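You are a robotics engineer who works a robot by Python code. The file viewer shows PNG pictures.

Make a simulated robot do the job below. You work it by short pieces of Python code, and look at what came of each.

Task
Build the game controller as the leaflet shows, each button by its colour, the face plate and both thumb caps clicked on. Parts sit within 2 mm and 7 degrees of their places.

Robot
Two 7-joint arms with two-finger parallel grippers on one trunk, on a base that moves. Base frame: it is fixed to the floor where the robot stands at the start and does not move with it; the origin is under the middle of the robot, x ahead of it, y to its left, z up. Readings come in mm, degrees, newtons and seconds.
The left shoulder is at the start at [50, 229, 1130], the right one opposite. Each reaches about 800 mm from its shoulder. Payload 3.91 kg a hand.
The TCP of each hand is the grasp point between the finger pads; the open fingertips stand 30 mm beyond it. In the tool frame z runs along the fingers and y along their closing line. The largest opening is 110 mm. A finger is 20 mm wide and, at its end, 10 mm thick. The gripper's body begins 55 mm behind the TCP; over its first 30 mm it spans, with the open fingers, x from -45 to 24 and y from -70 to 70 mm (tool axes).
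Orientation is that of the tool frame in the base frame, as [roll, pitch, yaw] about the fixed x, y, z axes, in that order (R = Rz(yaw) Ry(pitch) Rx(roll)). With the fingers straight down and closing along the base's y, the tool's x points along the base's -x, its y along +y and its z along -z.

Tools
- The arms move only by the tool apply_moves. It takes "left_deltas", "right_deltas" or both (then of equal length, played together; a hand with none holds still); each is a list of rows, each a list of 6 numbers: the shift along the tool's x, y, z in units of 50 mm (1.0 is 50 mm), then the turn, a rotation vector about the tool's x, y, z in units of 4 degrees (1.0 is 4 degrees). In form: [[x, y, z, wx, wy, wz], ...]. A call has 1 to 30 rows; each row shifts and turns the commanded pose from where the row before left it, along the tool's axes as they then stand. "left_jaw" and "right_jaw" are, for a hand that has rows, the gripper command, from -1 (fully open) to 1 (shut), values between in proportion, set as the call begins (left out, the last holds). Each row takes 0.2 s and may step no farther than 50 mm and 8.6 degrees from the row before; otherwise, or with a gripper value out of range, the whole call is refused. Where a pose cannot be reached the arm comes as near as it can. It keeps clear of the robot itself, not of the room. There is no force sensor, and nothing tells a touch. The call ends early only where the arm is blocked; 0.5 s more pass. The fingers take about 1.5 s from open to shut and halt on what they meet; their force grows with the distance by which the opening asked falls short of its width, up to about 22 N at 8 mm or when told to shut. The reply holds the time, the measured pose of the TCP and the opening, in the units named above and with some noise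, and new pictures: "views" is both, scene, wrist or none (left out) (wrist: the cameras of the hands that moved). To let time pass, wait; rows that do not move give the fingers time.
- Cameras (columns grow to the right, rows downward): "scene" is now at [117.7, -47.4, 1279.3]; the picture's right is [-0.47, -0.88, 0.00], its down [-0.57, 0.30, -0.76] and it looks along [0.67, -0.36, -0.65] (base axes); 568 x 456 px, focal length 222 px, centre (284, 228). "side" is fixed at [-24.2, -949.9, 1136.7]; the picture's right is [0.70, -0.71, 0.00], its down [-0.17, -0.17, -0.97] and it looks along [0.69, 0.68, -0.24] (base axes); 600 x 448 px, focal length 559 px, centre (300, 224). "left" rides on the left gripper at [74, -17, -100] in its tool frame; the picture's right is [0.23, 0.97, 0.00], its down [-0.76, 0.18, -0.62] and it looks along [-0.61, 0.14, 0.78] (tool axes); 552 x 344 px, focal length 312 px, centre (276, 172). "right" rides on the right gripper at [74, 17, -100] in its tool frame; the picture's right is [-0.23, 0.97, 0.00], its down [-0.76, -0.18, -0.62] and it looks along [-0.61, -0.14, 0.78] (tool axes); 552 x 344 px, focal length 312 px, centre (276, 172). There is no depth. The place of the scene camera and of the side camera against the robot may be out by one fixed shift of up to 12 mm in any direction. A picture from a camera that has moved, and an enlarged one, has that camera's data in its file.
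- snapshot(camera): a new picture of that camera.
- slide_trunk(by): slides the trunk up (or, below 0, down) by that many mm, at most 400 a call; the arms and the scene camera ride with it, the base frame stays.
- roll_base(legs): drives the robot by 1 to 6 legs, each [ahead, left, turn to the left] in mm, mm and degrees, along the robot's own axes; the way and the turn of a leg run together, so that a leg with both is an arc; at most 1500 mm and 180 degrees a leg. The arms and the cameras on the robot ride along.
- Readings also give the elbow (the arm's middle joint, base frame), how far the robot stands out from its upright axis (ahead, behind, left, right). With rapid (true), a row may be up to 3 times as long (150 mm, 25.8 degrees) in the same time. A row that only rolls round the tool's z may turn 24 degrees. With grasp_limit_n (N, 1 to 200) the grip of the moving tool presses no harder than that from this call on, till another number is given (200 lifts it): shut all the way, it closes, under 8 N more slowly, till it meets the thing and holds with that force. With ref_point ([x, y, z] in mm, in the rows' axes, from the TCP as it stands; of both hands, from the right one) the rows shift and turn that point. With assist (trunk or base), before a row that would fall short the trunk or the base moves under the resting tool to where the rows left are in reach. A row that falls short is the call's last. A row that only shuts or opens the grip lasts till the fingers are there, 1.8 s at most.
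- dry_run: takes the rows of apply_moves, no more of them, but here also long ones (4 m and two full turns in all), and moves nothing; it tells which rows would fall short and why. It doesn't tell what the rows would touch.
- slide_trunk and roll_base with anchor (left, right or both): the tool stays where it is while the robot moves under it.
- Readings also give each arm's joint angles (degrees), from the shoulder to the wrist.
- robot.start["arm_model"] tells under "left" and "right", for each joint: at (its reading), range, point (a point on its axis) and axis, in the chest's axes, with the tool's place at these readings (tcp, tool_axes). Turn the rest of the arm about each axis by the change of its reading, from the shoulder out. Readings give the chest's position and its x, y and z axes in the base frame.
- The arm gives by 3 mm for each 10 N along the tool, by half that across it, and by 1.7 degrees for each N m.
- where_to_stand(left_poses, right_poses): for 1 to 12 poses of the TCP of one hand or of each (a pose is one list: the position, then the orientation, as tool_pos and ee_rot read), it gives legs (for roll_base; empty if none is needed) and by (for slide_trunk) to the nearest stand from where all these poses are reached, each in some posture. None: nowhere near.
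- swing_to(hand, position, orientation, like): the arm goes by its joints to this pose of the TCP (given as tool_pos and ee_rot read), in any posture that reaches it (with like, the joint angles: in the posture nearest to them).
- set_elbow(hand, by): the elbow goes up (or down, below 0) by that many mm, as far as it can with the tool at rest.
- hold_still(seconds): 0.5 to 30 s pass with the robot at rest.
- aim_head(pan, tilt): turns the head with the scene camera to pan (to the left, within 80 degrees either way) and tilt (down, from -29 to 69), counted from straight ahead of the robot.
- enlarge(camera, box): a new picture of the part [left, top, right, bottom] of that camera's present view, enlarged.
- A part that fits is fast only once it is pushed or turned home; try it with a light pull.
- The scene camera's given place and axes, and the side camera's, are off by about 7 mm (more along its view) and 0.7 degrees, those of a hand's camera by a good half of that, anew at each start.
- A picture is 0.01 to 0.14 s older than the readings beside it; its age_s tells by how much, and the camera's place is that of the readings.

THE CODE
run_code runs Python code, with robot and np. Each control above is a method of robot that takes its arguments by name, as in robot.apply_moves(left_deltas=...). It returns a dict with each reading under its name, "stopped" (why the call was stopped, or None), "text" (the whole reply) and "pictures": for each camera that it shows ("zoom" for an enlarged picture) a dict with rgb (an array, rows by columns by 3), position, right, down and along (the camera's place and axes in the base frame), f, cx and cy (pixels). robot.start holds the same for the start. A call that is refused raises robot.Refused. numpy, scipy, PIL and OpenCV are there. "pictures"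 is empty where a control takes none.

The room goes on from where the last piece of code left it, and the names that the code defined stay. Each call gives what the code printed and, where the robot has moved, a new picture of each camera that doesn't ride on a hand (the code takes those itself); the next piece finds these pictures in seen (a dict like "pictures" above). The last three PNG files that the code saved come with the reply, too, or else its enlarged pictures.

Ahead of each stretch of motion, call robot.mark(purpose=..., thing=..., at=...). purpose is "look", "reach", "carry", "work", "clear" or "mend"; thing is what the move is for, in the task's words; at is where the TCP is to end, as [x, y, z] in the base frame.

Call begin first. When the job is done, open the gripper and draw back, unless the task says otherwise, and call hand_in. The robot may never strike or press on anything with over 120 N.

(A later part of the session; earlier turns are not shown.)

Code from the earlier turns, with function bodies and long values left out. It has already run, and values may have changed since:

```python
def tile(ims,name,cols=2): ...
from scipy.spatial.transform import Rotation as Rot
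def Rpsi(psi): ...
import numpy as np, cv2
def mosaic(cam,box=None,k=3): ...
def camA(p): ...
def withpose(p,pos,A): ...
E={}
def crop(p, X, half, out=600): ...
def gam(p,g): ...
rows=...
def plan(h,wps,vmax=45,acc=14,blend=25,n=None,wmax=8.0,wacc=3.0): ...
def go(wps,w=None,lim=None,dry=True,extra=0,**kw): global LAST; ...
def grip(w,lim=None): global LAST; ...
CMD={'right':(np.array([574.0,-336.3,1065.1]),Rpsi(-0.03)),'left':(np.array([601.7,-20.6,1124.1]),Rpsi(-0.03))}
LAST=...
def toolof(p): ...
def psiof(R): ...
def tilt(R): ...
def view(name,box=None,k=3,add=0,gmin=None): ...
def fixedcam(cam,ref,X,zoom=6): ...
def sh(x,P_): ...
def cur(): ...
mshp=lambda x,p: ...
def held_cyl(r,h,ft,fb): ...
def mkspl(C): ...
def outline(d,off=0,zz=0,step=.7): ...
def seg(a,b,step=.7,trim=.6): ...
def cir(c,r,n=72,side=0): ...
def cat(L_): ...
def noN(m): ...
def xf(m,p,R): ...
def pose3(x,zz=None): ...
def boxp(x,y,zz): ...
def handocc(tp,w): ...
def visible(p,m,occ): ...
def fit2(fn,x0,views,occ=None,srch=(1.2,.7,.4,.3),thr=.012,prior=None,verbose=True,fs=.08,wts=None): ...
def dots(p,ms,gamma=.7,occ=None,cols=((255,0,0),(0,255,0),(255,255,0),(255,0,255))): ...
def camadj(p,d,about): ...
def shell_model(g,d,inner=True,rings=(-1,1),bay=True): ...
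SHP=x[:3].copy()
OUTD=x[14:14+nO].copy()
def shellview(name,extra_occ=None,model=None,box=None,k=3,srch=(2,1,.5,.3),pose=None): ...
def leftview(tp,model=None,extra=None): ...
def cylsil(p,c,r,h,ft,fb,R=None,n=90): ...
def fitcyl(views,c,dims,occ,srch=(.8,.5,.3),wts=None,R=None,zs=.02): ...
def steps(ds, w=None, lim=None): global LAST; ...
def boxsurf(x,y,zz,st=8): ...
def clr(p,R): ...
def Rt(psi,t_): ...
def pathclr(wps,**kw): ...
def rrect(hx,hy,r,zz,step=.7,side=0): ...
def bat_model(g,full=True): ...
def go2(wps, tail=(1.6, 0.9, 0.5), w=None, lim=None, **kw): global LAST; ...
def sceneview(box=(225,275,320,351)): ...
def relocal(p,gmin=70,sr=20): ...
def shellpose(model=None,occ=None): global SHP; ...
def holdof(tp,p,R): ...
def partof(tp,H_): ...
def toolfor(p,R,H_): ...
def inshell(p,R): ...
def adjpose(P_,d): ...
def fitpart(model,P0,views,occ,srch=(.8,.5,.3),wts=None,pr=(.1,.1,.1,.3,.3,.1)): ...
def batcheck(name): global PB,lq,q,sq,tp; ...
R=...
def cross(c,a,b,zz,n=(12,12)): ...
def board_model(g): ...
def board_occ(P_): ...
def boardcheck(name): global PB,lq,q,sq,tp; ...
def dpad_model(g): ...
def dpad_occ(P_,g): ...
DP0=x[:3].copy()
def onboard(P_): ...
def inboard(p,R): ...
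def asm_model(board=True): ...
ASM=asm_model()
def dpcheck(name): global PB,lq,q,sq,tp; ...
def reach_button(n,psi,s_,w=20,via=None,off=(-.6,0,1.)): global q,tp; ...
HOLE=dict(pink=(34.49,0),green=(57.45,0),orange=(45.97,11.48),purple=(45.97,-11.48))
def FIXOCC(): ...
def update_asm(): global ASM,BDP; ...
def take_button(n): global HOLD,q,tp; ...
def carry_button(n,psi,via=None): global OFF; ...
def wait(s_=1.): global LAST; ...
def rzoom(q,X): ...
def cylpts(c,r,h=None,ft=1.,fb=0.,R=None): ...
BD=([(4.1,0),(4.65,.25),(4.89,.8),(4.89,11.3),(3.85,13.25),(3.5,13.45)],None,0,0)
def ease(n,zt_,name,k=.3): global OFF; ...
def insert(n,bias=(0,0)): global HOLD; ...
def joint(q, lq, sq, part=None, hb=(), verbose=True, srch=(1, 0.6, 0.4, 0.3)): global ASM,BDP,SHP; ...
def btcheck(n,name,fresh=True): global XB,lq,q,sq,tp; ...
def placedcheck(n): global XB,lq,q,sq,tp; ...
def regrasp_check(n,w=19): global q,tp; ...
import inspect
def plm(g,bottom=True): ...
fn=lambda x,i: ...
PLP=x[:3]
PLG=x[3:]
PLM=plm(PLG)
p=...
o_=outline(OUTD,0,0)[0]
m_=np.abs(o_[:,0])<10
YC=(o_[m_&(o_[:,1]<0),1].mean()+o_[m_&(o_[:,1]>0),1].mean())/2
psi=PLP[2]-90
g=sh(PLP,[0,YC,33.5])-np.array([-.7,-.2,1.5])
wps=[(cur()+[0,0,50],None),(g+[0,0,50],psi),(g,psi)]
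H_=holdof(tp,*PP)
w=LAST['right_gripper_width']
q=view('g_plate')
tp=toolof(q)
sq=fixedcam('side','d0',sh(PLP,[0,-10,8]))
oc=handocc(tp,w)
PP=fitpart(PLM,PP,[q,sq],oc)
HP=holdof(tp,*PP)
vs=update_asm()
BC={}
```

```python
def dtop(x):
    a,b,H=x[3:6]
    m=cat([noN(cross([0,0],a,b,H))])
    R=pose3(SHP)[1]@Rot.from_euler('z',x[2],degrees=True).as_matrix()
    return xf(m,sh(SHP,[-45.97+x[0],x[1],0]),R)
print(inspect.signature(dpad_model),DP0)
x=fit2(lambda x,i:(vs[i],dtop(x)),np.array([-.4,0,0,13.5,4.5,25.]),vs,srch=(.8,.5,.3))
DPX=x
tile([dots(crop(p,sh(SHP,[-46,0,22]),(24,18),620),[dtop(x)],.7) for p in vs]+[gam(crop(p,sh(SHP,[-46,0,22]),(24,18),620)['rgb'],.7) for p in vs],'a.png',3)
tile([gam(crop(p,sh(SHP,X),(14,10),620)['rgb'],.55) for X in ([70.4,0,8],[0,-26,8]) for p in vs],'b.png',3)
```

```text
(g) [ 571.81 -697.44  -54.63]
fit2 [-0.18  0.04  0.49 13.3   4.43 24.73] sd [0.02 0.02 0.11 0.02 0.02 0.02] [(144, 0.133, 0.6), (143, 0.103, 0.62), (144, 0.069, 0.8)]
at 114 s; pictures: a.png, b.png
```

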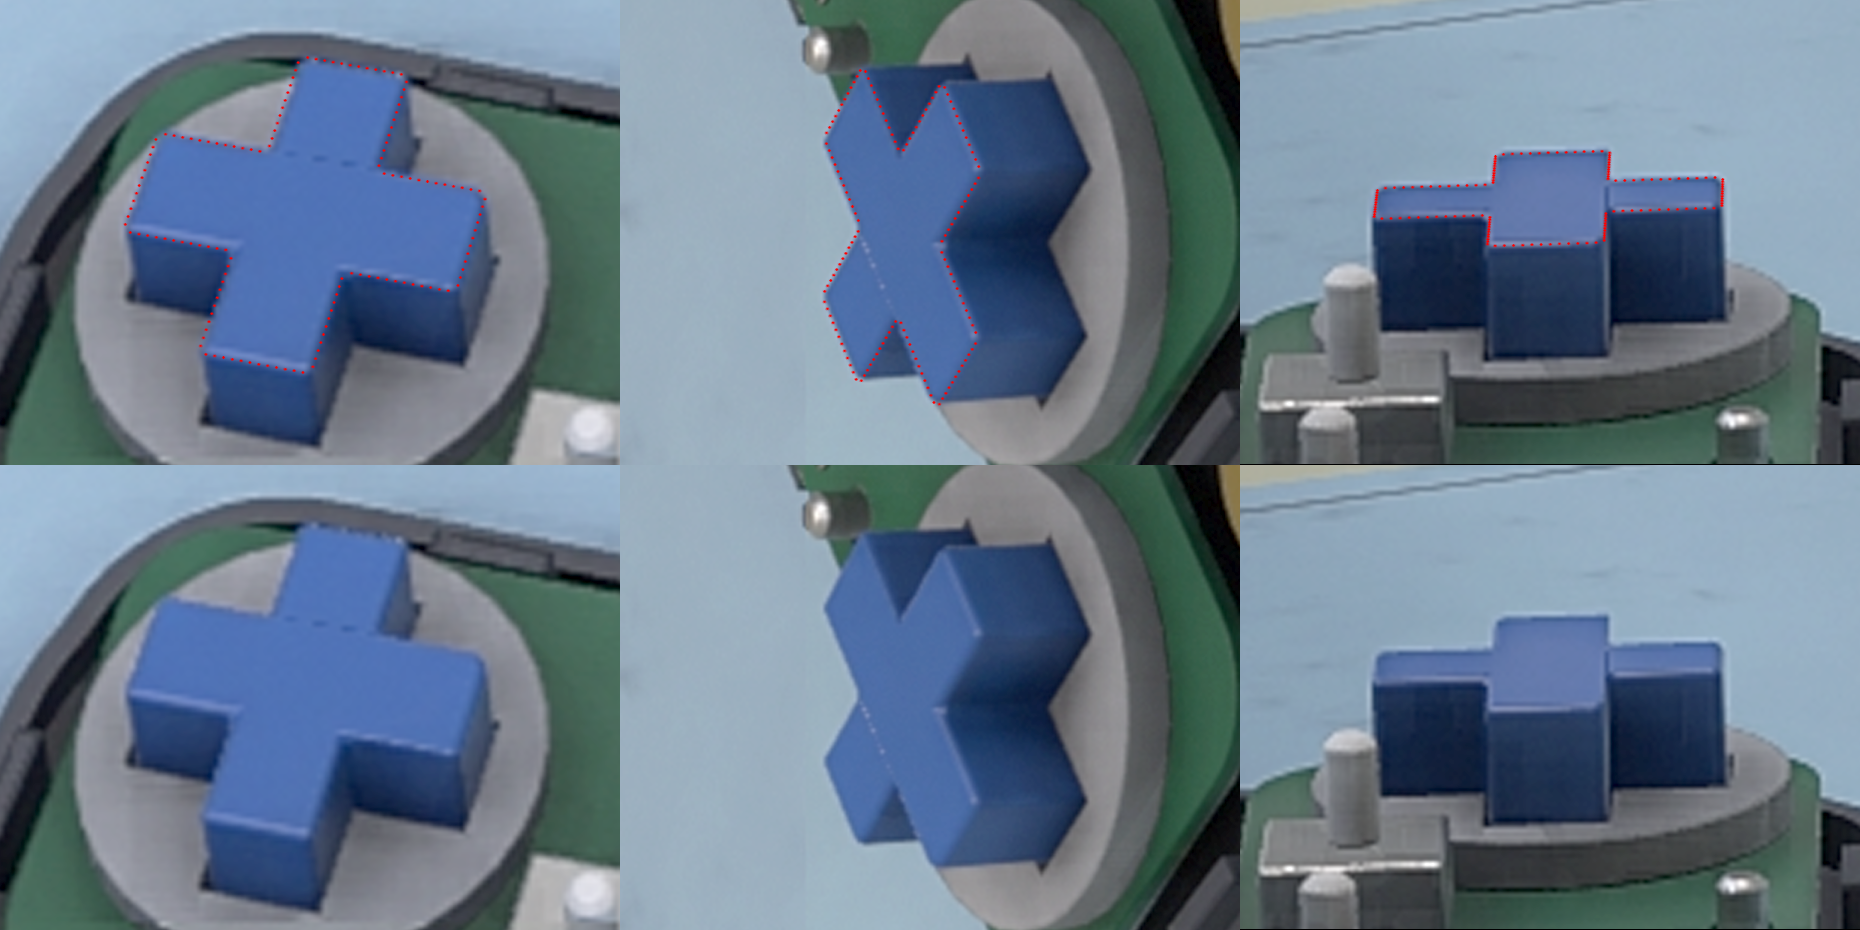

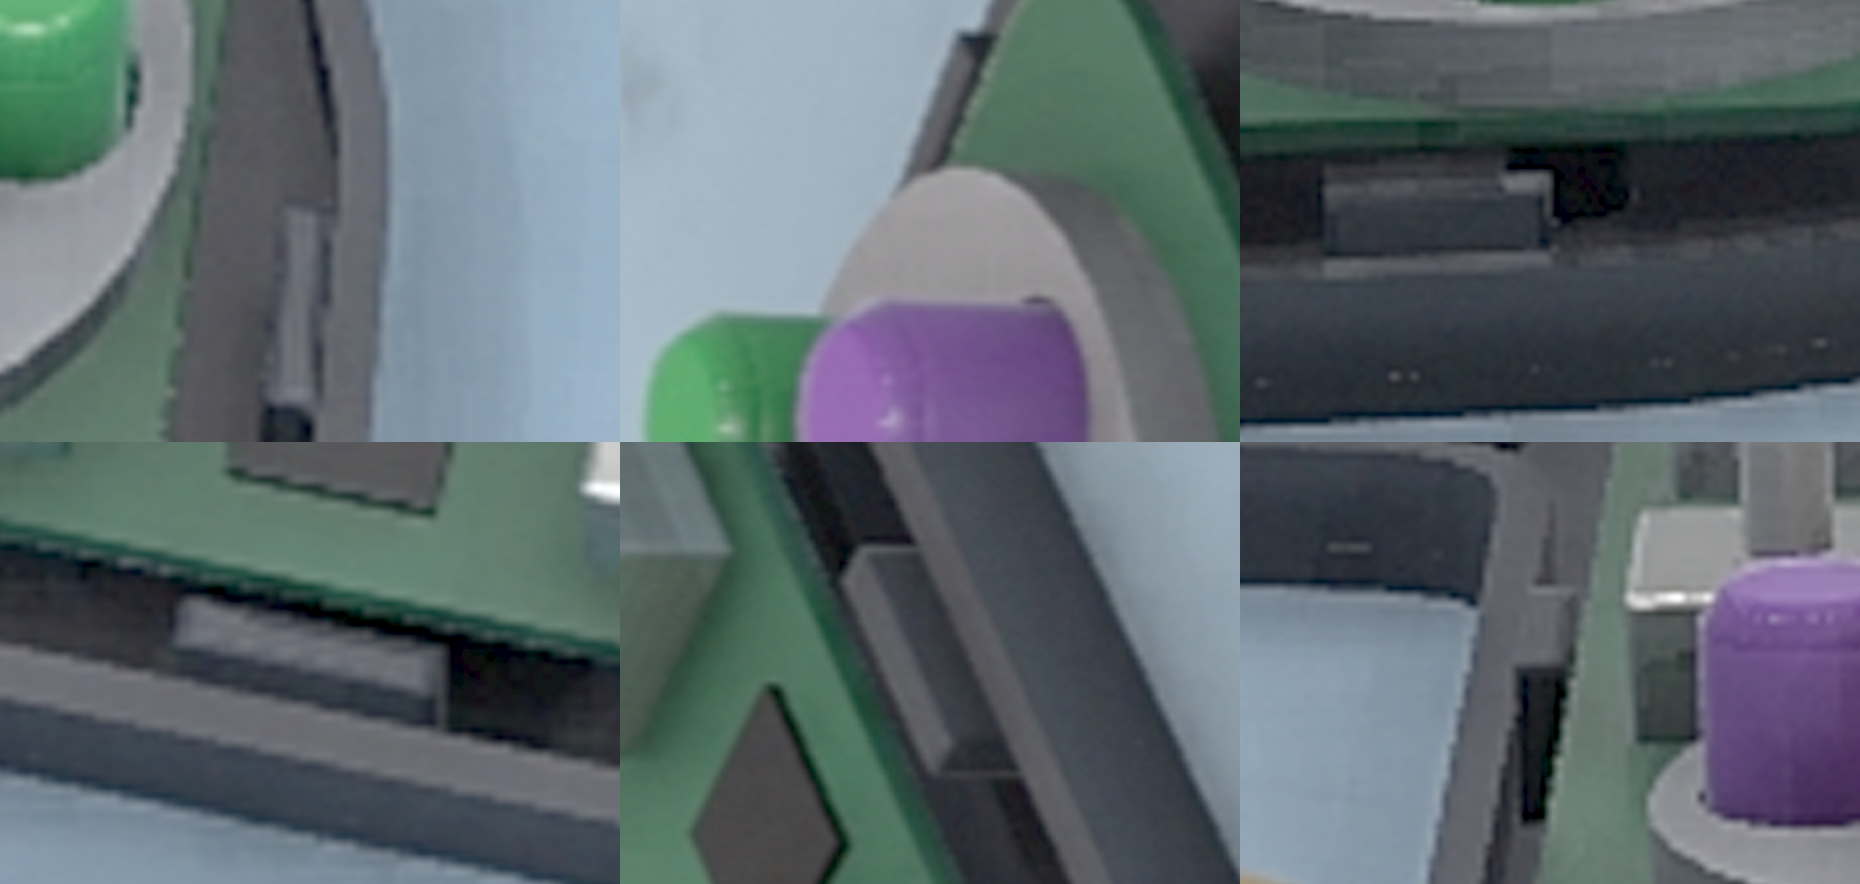

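```python
import cv2
RES=.1
def ras(P):return np.round((np.asarray(P)[:,:2]+[85,70])/RES).astype(np.int32)
def plmasks():
    H,off,rb,rs,ca,cb,sx,sy,bx,bd,rr=PLG
    o=outline(OUTD,0,0)[0];c=np.array([0,-20.])
    full=np.zeros((1100,1700),np.uint8)
    # order along the contour: nearest-neighbour walk
    P=o[:,:2].copy();idx=[0];left=set(range(1,len(P)))
    while left:
        L=np.array(list(left));j=L[np.argmin(np.linalg.norm(P[L]-P[idx[-1]],axis=1))];idx.append(j);left.remove(j)
    cv2.fillPoly(full,[ras(P[idx])],1)
    dt=cv2.distanceTransform(full,cv2.DIST_L2,5)*RES
    top=full.copy()
    for (x,y) in [(bx-bd,0),(bx+bd,0),(bx,bd),(bx,-bd)]:cv2.circle(top,tuple(ras([[x,y]])[0].tolist()),int(rb/RES),0,-1)
    for s in(-1,1):cv2.circle(top,tuple(ras([[s*sx,sy]])[0].tolist()),int(rs/RES),0,-1)
    for a,b in((ca,cb),(cb,ca)):cv2.rectangle(top,tuple(ras([[-bx-a,-b]])[0].tolist()),tuple(ras([[-bx+a,b]])[0].tolist()),0,-1)
    wall=((dt>0)&(dt<2.4)).astype(np.uint8)
    sd=lambda m:(cv2.distanceTransform(m,cv2.DIST_L2,5)-cv2.distanceTransform(1-m,cv2.DIST_L2,5))*RES
    return sd(top),sd(wall)
SDT,SDW=plmasks()
def plvis(X,cam,PP,tol):
    X=(X-PP[0])@PP[1];C=(cam-PP[0])@PP[1];H=PLG[0];ok=np.ones(len(X),bool)
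    for zz in np.r_[np.linspace(min(0,tol),H-2.2,14),H-2,H-1,H+max(0,-tol)*.5]:
        t=(zz-X[:,2])/(C[2]-X[:,2]);Y=X+t[:,None]*(C-X);u=ras(Y);ins=(t>1e-4)&(u[:,0]>=0)&(u[:,0]<1700)&(u[:,1]>=0)&(u[:,1]<1100)
        v=np.full(len(X),-9.);v[ins]=(SDT if zz>H-2.1 else SDW)[u[ins,1],u[ins,0]];ok&=~(v>tol)
    return ok
def sub(m,k):return tuple(a[k] for a in m)
def obs_views():
    out=[]
    for cam,box,ref,dz in(('scene',[190,230,380,382],'s1',LAST['chest position'][2]-1130.2),('left',[184,0,368,229],'l2',0)):
        v=mosaic(cam,box,6);out.append(relocal(withpose(v,E[ref]['position']+[0,0,dz],camA(E[ref])),80))
    return out+[fixedcam('side','d0',sh(SHP,[0,-15,5]))]
SOUT=cat([outline(OUTD,0,6.92),outline(OUTD,0,0)])
def relpose(PP,S3):
    p=S3[1].T@(PP[0]-S3[0]);r=np.degrees(Rot.from_matrix(S3[1].T@PP[1]).as_rotvec());return p,r
def platecheck(name,fresh=True,off=None,shell6=False,srch=(1.5,.8,.5,.3)):
    global q,tp,PP,vs,SHP,S3,HP
    w=LAST['right_gripper_width']
    if fresh:
        q=view(name);vs=obs_views()+[q]
        tp=toolof(q);PP=partof(tp,HP)
    S3=pose3(SHP);q0=vs[3];PP0=PP;tp0=toolof(q0);ab=tp0[0]+[0,0,-30];oc=handocc(tp0,w)
    loc=lambda m:xf(m,-S3[1].T@S3[0],S3[1].T)
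    inner=[loc(dtop(DPX))]
    ms=[]
    for v in vs:
        m=cat([SOUT]+inner);mw=xf(m,*S3);m=sub(m,plvis(mw[0],v['position'],PP0,-.6))
        pw=xf(PLM,*PP0);ms.append((m,sub(PLM,plvis(pw[0],v['position'],PP0,.35))))
    cR=CMD['right'][1];r0=np.degrees(Rot.from_matrix(tp0[1]@cR.T).as_rotvec())
    def fn(x,i):
        v=camadj(q0,x[:6],ab) if i==3 else vs[i]
        return v,cat([xf(ms[i][0],*adjpose(S3,x[12:18])),xf(ms[i][1],*adjpose(PP0,x[6:12]))])
    ws=[.05,.05,.05,.1,.1,.05] if shell6 else [.3,.3,30,30,30,.5]
    x=fit2(fn,np.zeros(18),vs,occ=oc,srch=srch,wts=[.8,1,.8,1],verbose=False,prior=lambda x:np.r_[x[:3]*.2,(x[3:6]+r0)*.5,x[6:12]*.05,x[12:18]*ws])
    q=fn(x,3)[0];vs[3]=q;tp=toolof(q);PP=adjpose(PP0,x[6:12]);S3=adjpose(S3,x[12:18]);H_=holdof(tp,*PP)
    print('shell d',x[12:18],'cam d',x[:6]);print('offset',tp[0]-cur(),'tilt',tilt(tp[1]),'hold',H_[0],np.degrees(Rot.from_matrix(H_[1]@np.diag([-1,1,-1.])).as_rotvec()),'slip',H_[0]-HP[0])
    print('PLATE in shell',*relpose(PP,S3))
    tile([dots(crop(v,sh(SHP,[0,-12,16]),(88,56),930),[xf(ms[i][1],*PP),xf(ms[i][0],*S3)],.8,oc) for i,v in enumerate(vs)],'a.png',2)
    return x
S3=pose3(SHP);OM=np.array([-.25,-.95,1.7])
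tgt=toolfor(sh(SHP,[-.25,0,16.2]),S3[1],HP);gp=tgt[0]-OM;print(gp,psiof(tgt[1]),tilt(tgt[1]))
psi=psiof(tgt[1])
wps=[(cur()+[0,0,52],None),(gp+[0,0,36],psi),(gp,psi)];print(pathclr(wps,blend=22))
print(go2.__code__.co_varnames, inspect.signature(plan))
rows,end=plan(wps,blend=22,acc=10)[:2]
p,R=CMD['right']
for r in rows:
    p=p+R@np.array(r[:3])*50;R=R@Rot.from_rotvec(np.radians(np.array(r[3:])*4)).as_matrix();pp=partof((p+OM,R),HP);print(np.round(relpose(pp,S3)[0],1),round(relpose(pp,S3)[1][2],1))
```

```text
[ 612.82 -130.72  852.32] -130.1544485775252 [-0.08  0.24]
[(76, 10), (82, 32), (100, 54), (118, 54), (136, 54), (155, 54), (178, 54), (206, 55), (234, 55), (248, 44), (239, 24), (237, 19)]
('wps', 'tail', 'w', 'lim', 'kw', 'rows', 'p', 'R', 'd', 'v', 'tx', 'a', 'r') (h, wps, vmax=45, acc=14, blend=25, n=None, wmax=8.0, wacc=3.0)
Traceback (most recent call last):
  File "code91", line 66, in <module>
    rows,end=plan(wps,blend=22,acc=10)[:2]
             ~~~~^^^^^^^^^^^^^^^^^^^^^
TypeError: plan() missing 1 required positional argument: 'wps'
at 114 s; pictures: none, as the robot has not moved
```

```python
def showpath(wps,H,**kw):
    rows=plan('right',wps,**kw)[0];p,R=CMD['right']
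    for r in rows:
        p=p+R@np.array(r[:3])*50;R=R@Rot.from_rotvec(np.radians(np.array(r[3:])*4)).as_matrix();pp=partof((p+OM,R),H);print(np.round(relpose(pp,S3)[0],1),round(relpose(pp,S3)[1][2],1))
wps=[(cur()+[0,0,54],None),(gp+[0,0,40],psi),(gp,psi)]
showpath(wps,HP,blend=22,acc=10)
```

```text
[214.8 235.7   5. ] 12.4
[214.8 235.7  19.8] 12.4
[213.2 233.9  43.5] 12.3
[193.3 212.1  53.7] 11.1
[165.2 181.4  54.1] 9.5
[137.2 150.6  54.4] 7.9
[109.1 119.9  54.8] 6.3
[81.1 89.2 55.2] 4.7
[53.1 58.5 55.5] 3.1
[25.6 28.4 55.9] 1.5
[ 4.9  5.6 52.6] 0.3
[-0.2  0.1 32.9] -0.0
[-0.2  0.1 19.9] -0.0
[-0.2  0.1 16.2] -0.0
at 114 s; pictures: none, as the robot has not moved
```

```python
robot.mark(purpose='carry',thing='face plate',at=list(gp))
go2(wps,blend=22,acc=10,tail=(1.5,.6));x=platecheck('h_plate')
```

```text
16 rows right read [ 612.9 -133.1  852. ] [-180.0, -0.2, 50.0] w 56.4 | read-cmd [ 0.08 -2.38 -0.32] [ 0.15 -0.13  0.15] | q [77.2, 45.9, -94.0, 121.7, -104.7, 83.4, 26.8] elb [526.5, -415.5, 1077.9] chest z 1131.7 t 117.4 stopped None
Traceback (most recent call last):
  File "code93", line 2, in <module>
    go2(wps,blend=22,acc=10,tail=(1.5,.6));x=platecheck('h_plate')
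                                             ~~~~~~~~~~^^^^^^^^^^^
  File "code91", line 41, in platecheck
    q=view(name);vs=obs_views()+[q]
ValueError: operands could not be broadcast together with shapes (0,2760) (3290,3430)
at 117 s; pictures: scene, side, 1053_zoom.png, 1054_zoom.png, 1055_zoom.png
```

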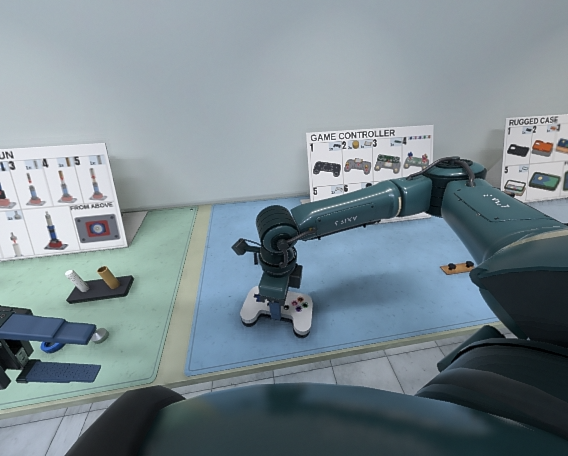

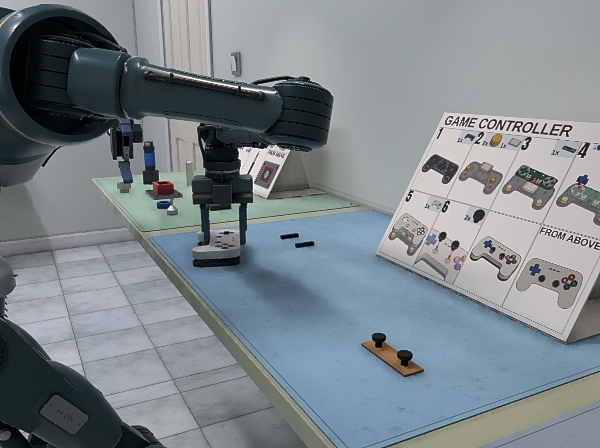

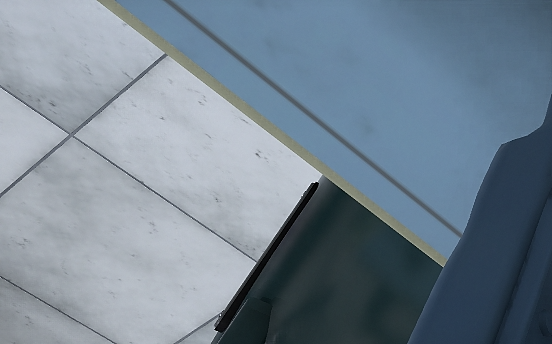

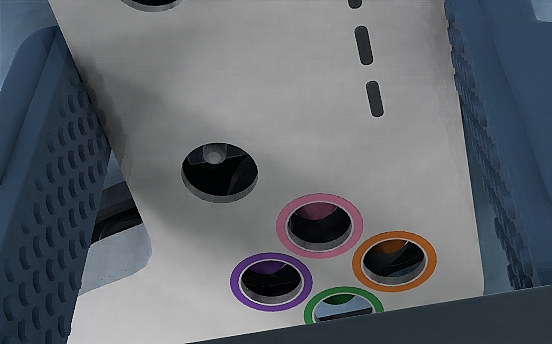

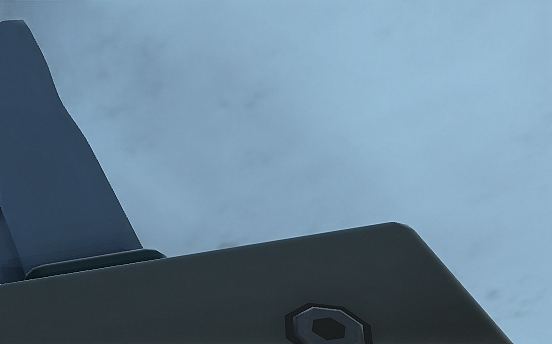

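```python
import types
def names(co):
    s=set(co.co_names)
    for c in co.co_consts:
        if isinstance(c,types.CodeType):s|=names(c)
    return s
mine={'RES','ras','sub','S3','HP','PP','DPX','BC','YC','XC','XP','SOUT','SDT','SDW','relpose','lf','PL0','PLP','PLG','PLM','g0','mid','hd','fn','dtop','plm'}
for k,f in list(globals().items()):
    if isinstance(f,types.FunctionType) and f.__code__.co_filename not in('code91','code92','code93','code94'):
        u=names(f.__code__)&mine
        if u:print(k,f.__code__.co_filename,u, sorted(n for n in names(f.__code__) if n.isupper() or n[0].isupper()))
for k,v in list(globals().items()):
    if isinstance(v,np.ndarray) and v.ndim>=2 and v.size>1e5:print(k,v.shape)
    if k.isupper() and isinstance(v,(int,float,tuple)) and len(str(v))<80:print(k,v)
```

```text
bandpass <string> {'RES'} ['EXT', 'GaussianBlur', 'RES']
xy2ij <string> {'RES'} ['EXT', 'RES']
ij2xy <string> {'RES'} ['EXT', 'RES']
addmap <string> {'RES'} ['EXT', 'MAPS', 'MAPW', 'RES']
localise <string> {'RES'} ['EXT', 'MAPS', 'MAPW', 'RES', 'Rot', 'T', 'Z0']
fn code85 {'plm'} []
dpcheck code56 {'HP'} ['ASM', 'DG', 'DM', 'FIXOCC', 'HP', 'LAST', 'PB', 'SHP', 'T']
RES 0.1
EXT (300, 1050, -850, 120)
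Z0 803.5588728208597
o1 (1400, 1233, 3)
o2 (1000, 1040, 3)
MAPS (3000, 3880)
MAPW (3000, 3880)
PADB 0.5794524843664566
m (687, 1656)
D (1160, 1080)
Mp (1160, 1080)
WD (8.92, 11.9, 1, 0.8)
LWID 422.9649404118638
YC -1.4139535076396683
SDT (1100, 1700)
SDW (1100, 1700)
at 117 s; pictures: none, as the robot has not moved
```

```python
RES=.25;PRES=.1
def ras(P):return np.round((np.asarray(P)[:,:2]+[85,70])/PRES).astype(np.int32)
x=platecheck('h_plate')
```

```text
loc: n 36 med 0.076 inl 0.76 sd [0.59 0.27 0.25 0.08 0.18 0.05]
vis tool [ 612.02 -132.69  853.64] psi -129.95 tilt [0.43 0.03] | vis-cmd [-0.8  -1.97  1.32] [ 0.03 -0.43  0.2 ] | vis-read [-0.88  0.41  1.64] [-0.12 -0.3   0.05]
loc: n 212 med 0.045 inl 0.88 sd [0.08 0.09 0.07 0.01 0.01 0.  ]
loc: n 182 med 0.038 inl 0.90 sd [0.04 0.03 0.05 0.   0.   0.  ]
shell d [ 0.04 -0.01  0.01  0.    0.   -0.  ] cam d [ 0.25 -0.01  0.15 -0.03  0.09 -0.04]
offset [-0.51 -1.96  1.47] tilt [ 0.35 -0.  ] hold [ 0.81  1.31 34.42] [-0.11 -0.17 -0.07] slip [-0.06 -0.05  0.16]
PLATE in shell [ 0.71  0.64 15.81] [0.38 0.05 0.16]
at 117 s; pictures: a.png
```

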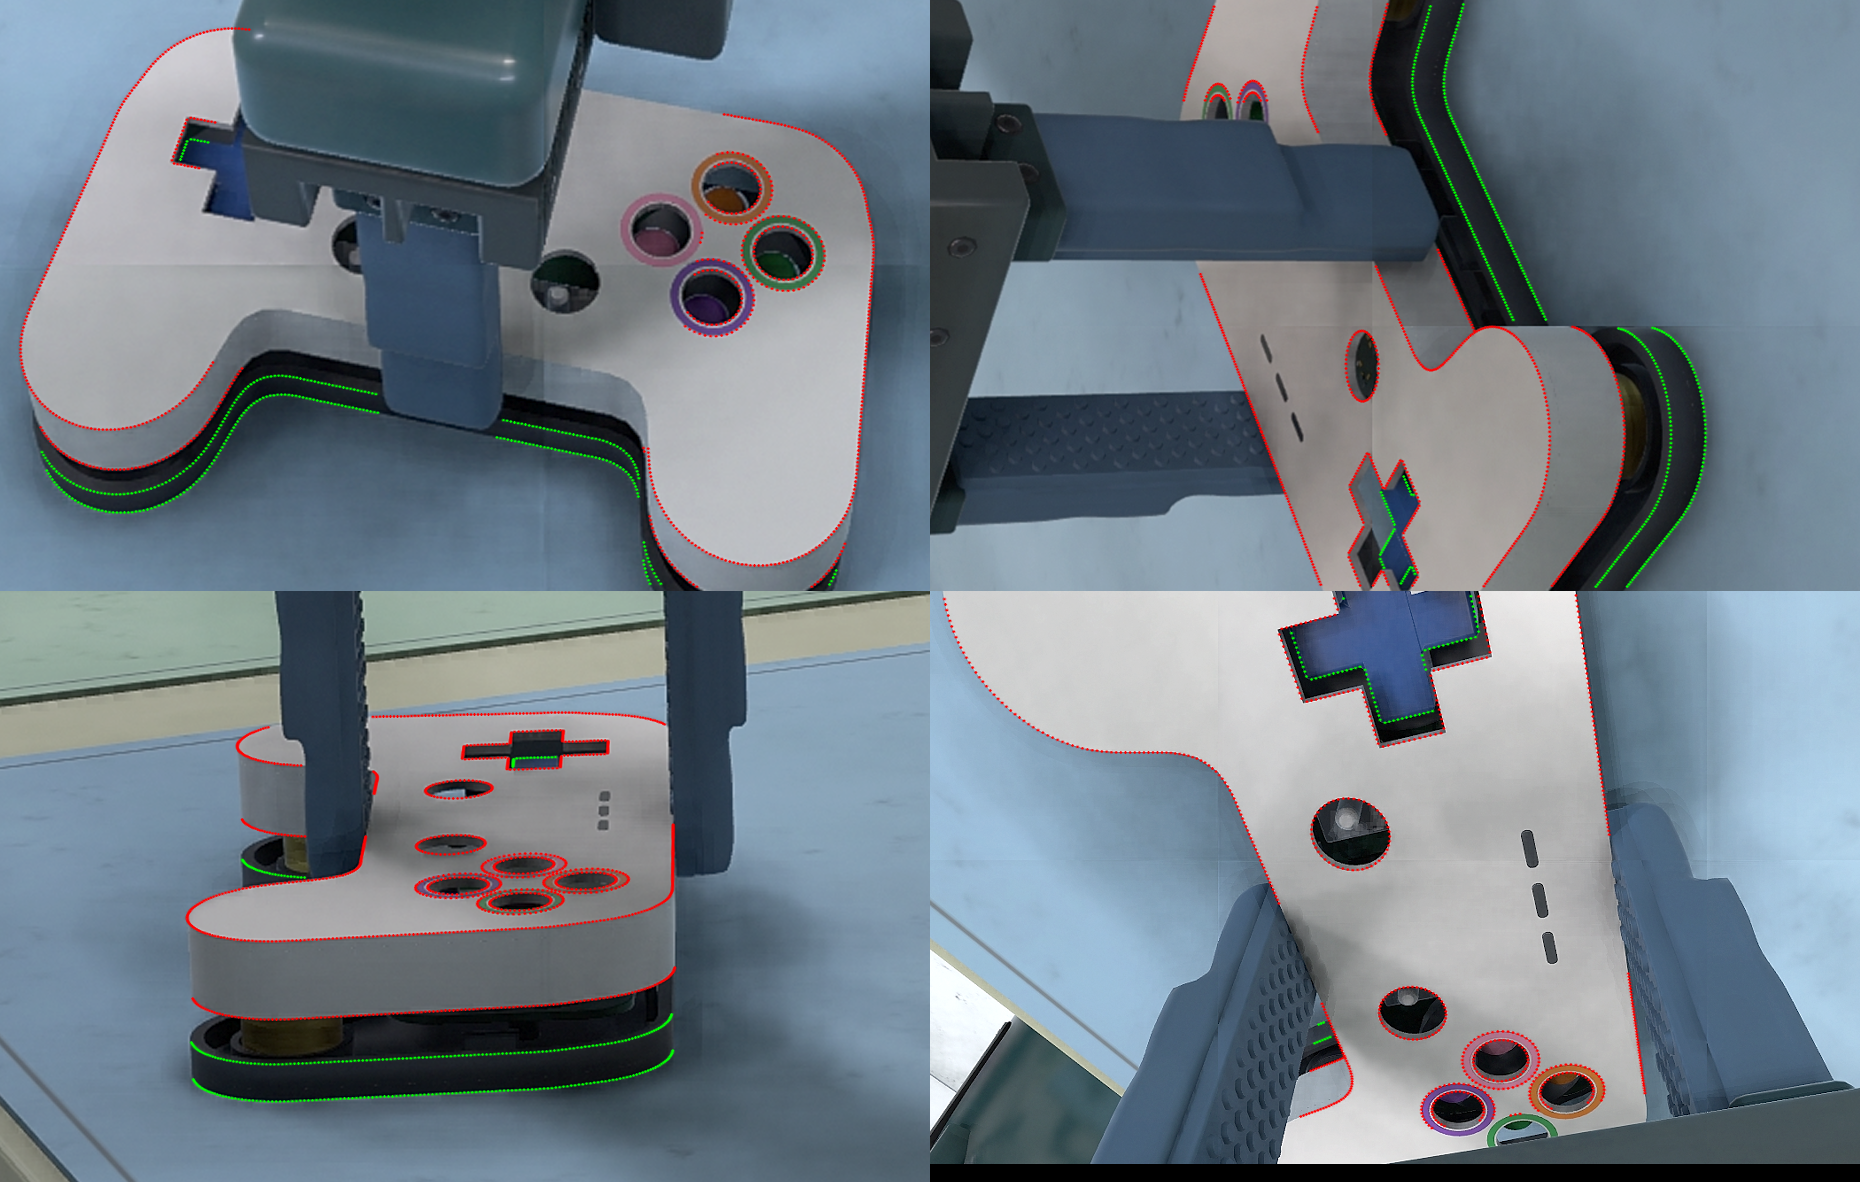

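```python
def holes(zz):
    H,off,rb,rs,ca,cb,sx,sy,bx,bd,rr=PLG
    return cat([cir([x,y,zz],rb,40) for (x,y) in [(bx-bd,0),(bx+bd,0),(bx,bd),(bx,-bd)]]+[cir([s*sx,sy,zz],rs,48) for s in(-1,1)]+[noN(cross([-bx,0],ca,cb,zz))])
P0=pose3(PLP);ims=[]
for v,P_ in((vs[0],PP),(vs[3],PP),(E['s1'],P0),(E['p_plate'],P0)):
    ims.append(dots(crop(v,P_[0]+P_[1]@[38,-4,14],(30,20),930),[xf(holes(14.38-2),*P_),xf(holes(14.38-4.5),*P_)],.6))
tile(ims,'a.png',2)
ims=[]
for v,P_ in((vs[1],PP),(vs[3],PP),(E['s1'],P0),(E['d0'],P0)):
    ims.append(dots(crop(v,P_[0]+P_[1]@[-46,0,14],(24,16),930),[xf(holes(14.38-2),*P_),xf(holes(14.38-4.5),*P_)],.6))
tile(ims,'b.png',2)
```

```text
at 117 s; pictures: a.png, b.png
```

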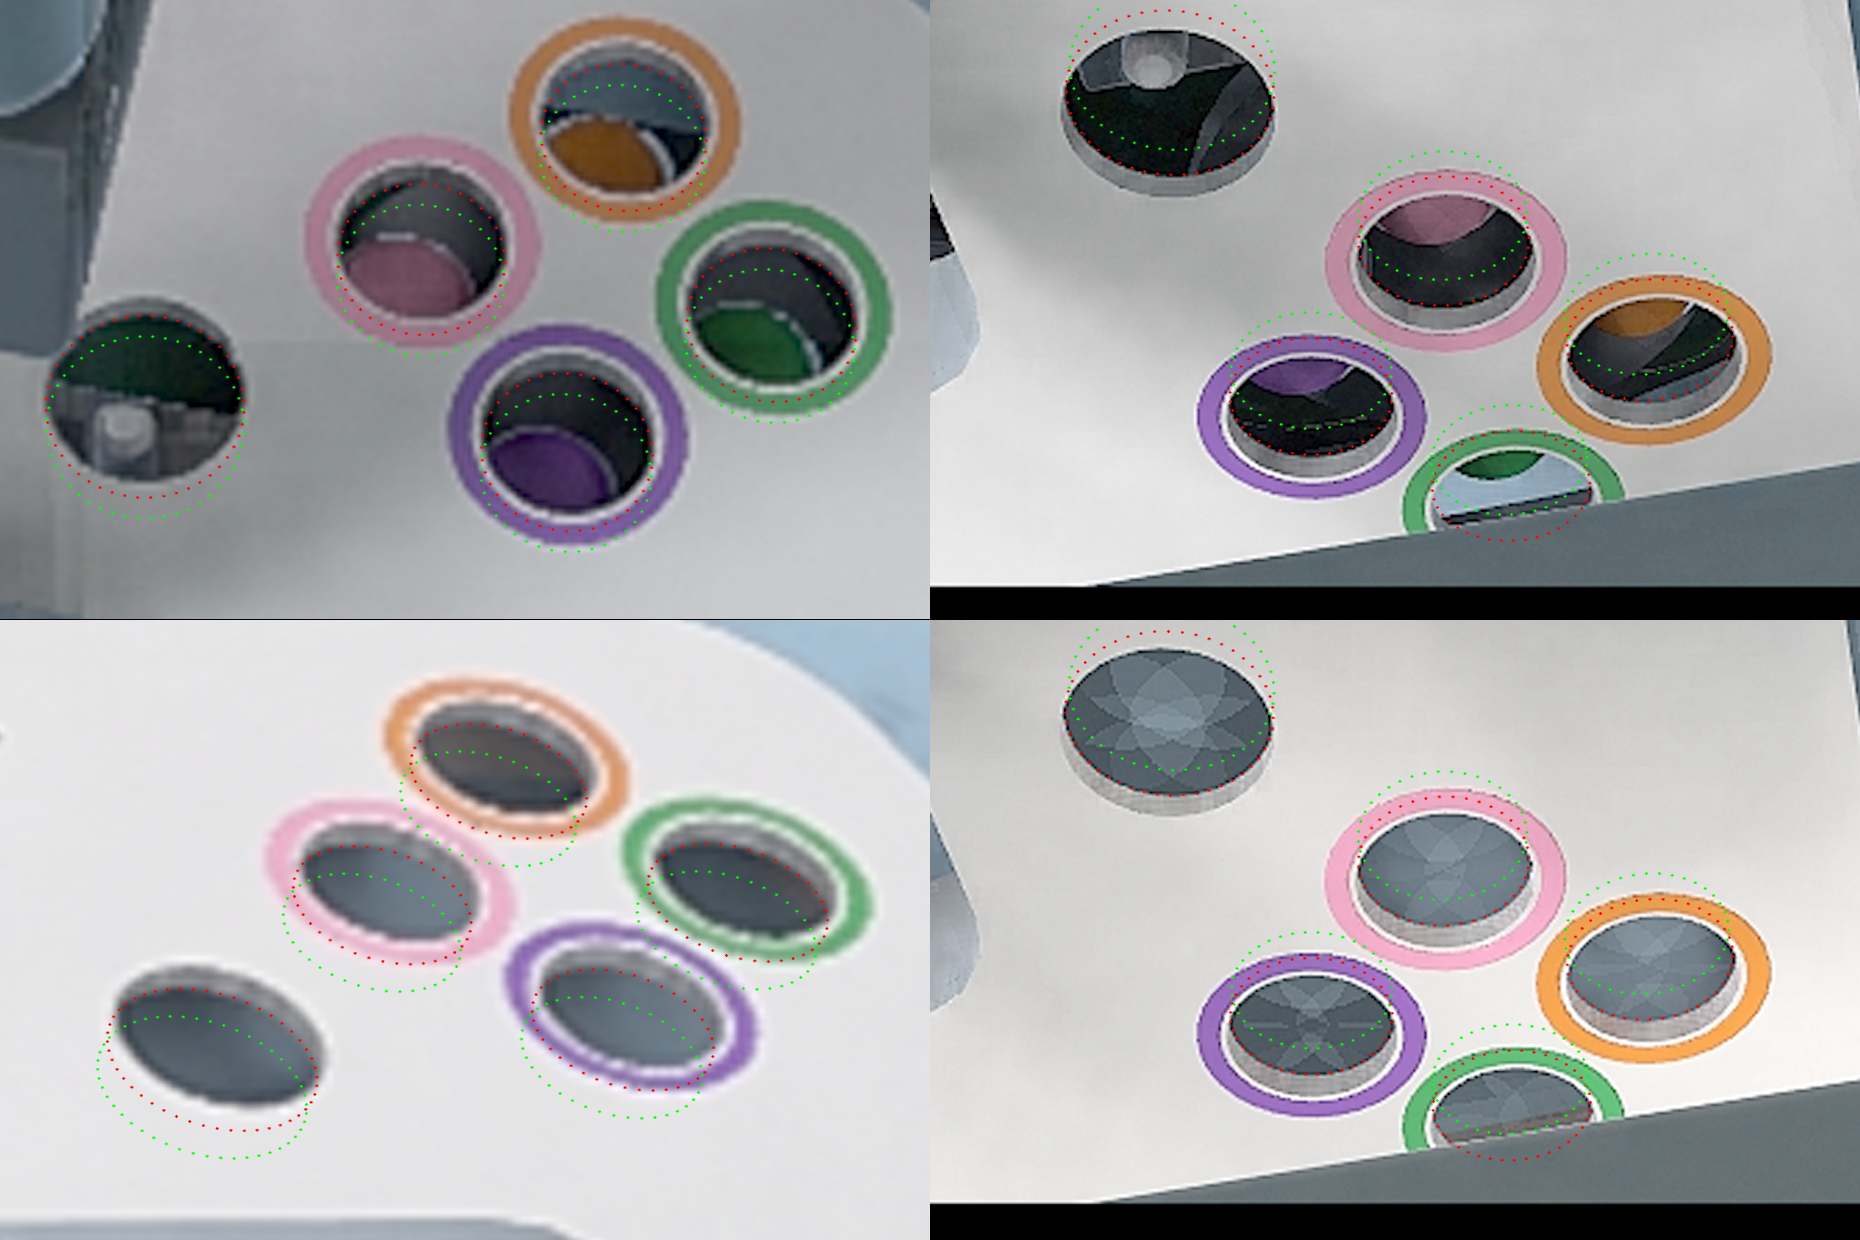

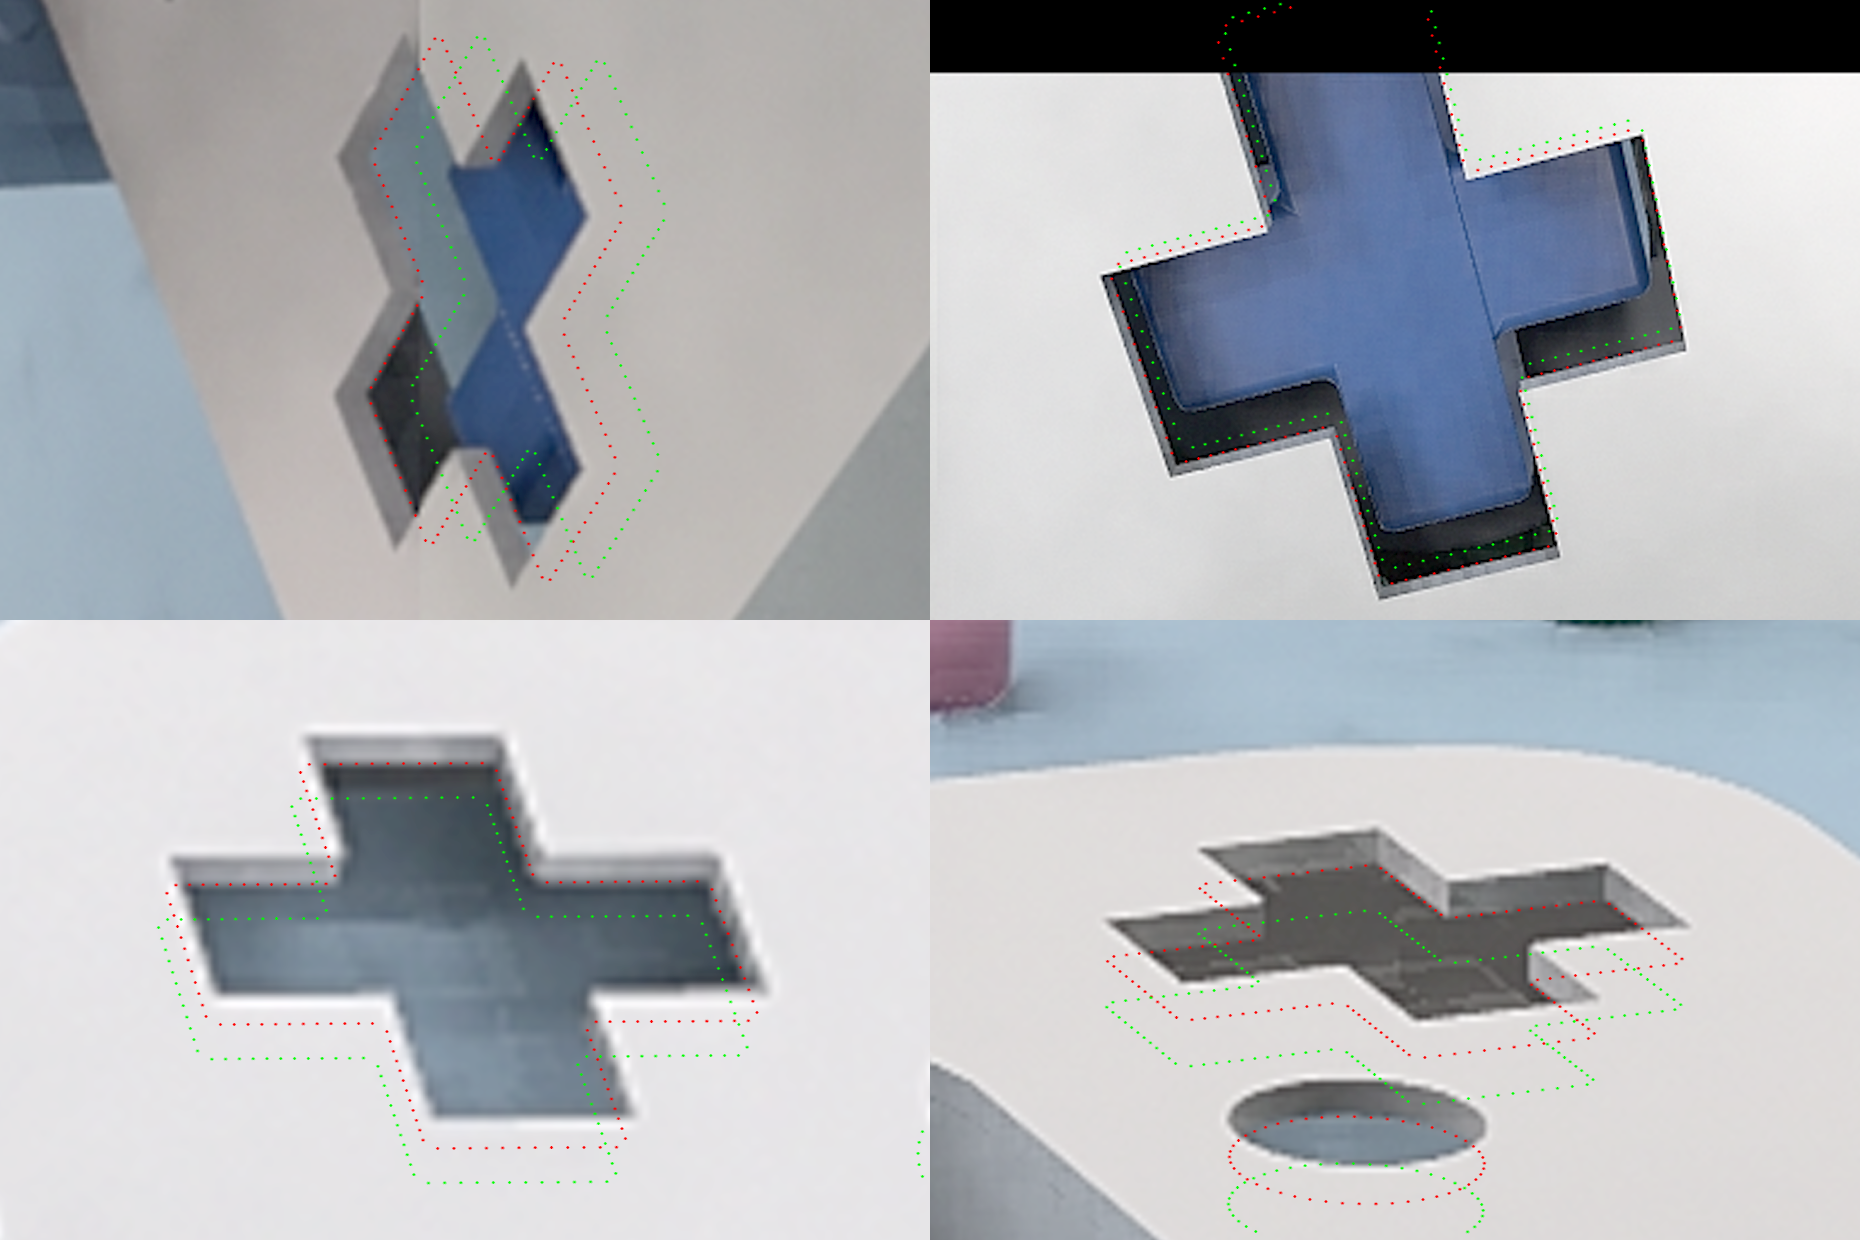

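```python
d=S3[1]@[-.75,-.48,0];rv=S3[1]@[-.28,-.03,-.1]
# the turn is about the TCP, 34 mm above the plate's rim: allow for it
d=d-np.cross(np.radians(rv),PP[0]+PP[1]@[0,0,12]-tp[0]);print(d)
steps([(d[0],d[1],-.8,*rv),(0,0,-1.)]);x=platecheck('i_plate')
```

```text
[0.21 0.82 0.01]
right read [ 613.2 -131.7  850.9] [-179.6, -0.1, 49.6] w 56.4 | read-cmd [ 0.17 -1.8   0.38] [ 0.18  0.01 -0.15] | q [77.1, 45.8, -93.9, 121.1, -104.2, 83.3, 26.9] elb [524.0, -418.1, 1080.8] chest z 1131.7 t 118.1 stopped None
loc: n 40 med 0.067 inl 0.72 sd [0.45 0.18 0.21 0.06 0.14 0.04]
vis tool [ 613.1  -132.07  852.71] psi -130.50 tilt [-0.16  0.24] | vis-cmd [ 0.07 -2.17  2.19] [ 0.09 -0.07 -0.25] | vis-read [-0.1  -0.37  1.81] [-0.09 -0.08 -0.1 ]
loc: n 217 med 0.055 inl 0.85 sd [0.11 0.12 0.09 0.01 0.01 0.01]
loc: n 185 med 0.039 inl 0.87 sd [0.04 0.03 0.06 0.   0.   0.  ]
shell d [ 0.02 -0.03  0.01 -0.    0.   -0.01] cam d [ 0.16 -0.02  0.12 -0.02 -0.08 -0.  ]
offset [ 0.19 -2.18  2.3 ] tilt [-0.08  0.23] hold [ 0.8   1.31 34.44] [-0.08 -0.17 -0.06] slip [-0.07 -0.06  0.18]
PLATE in shell [-0.29  0.67 14.81] [-0.12 -0.05 -0.36]
at 118 s; pictures: scene, side, a.png
```

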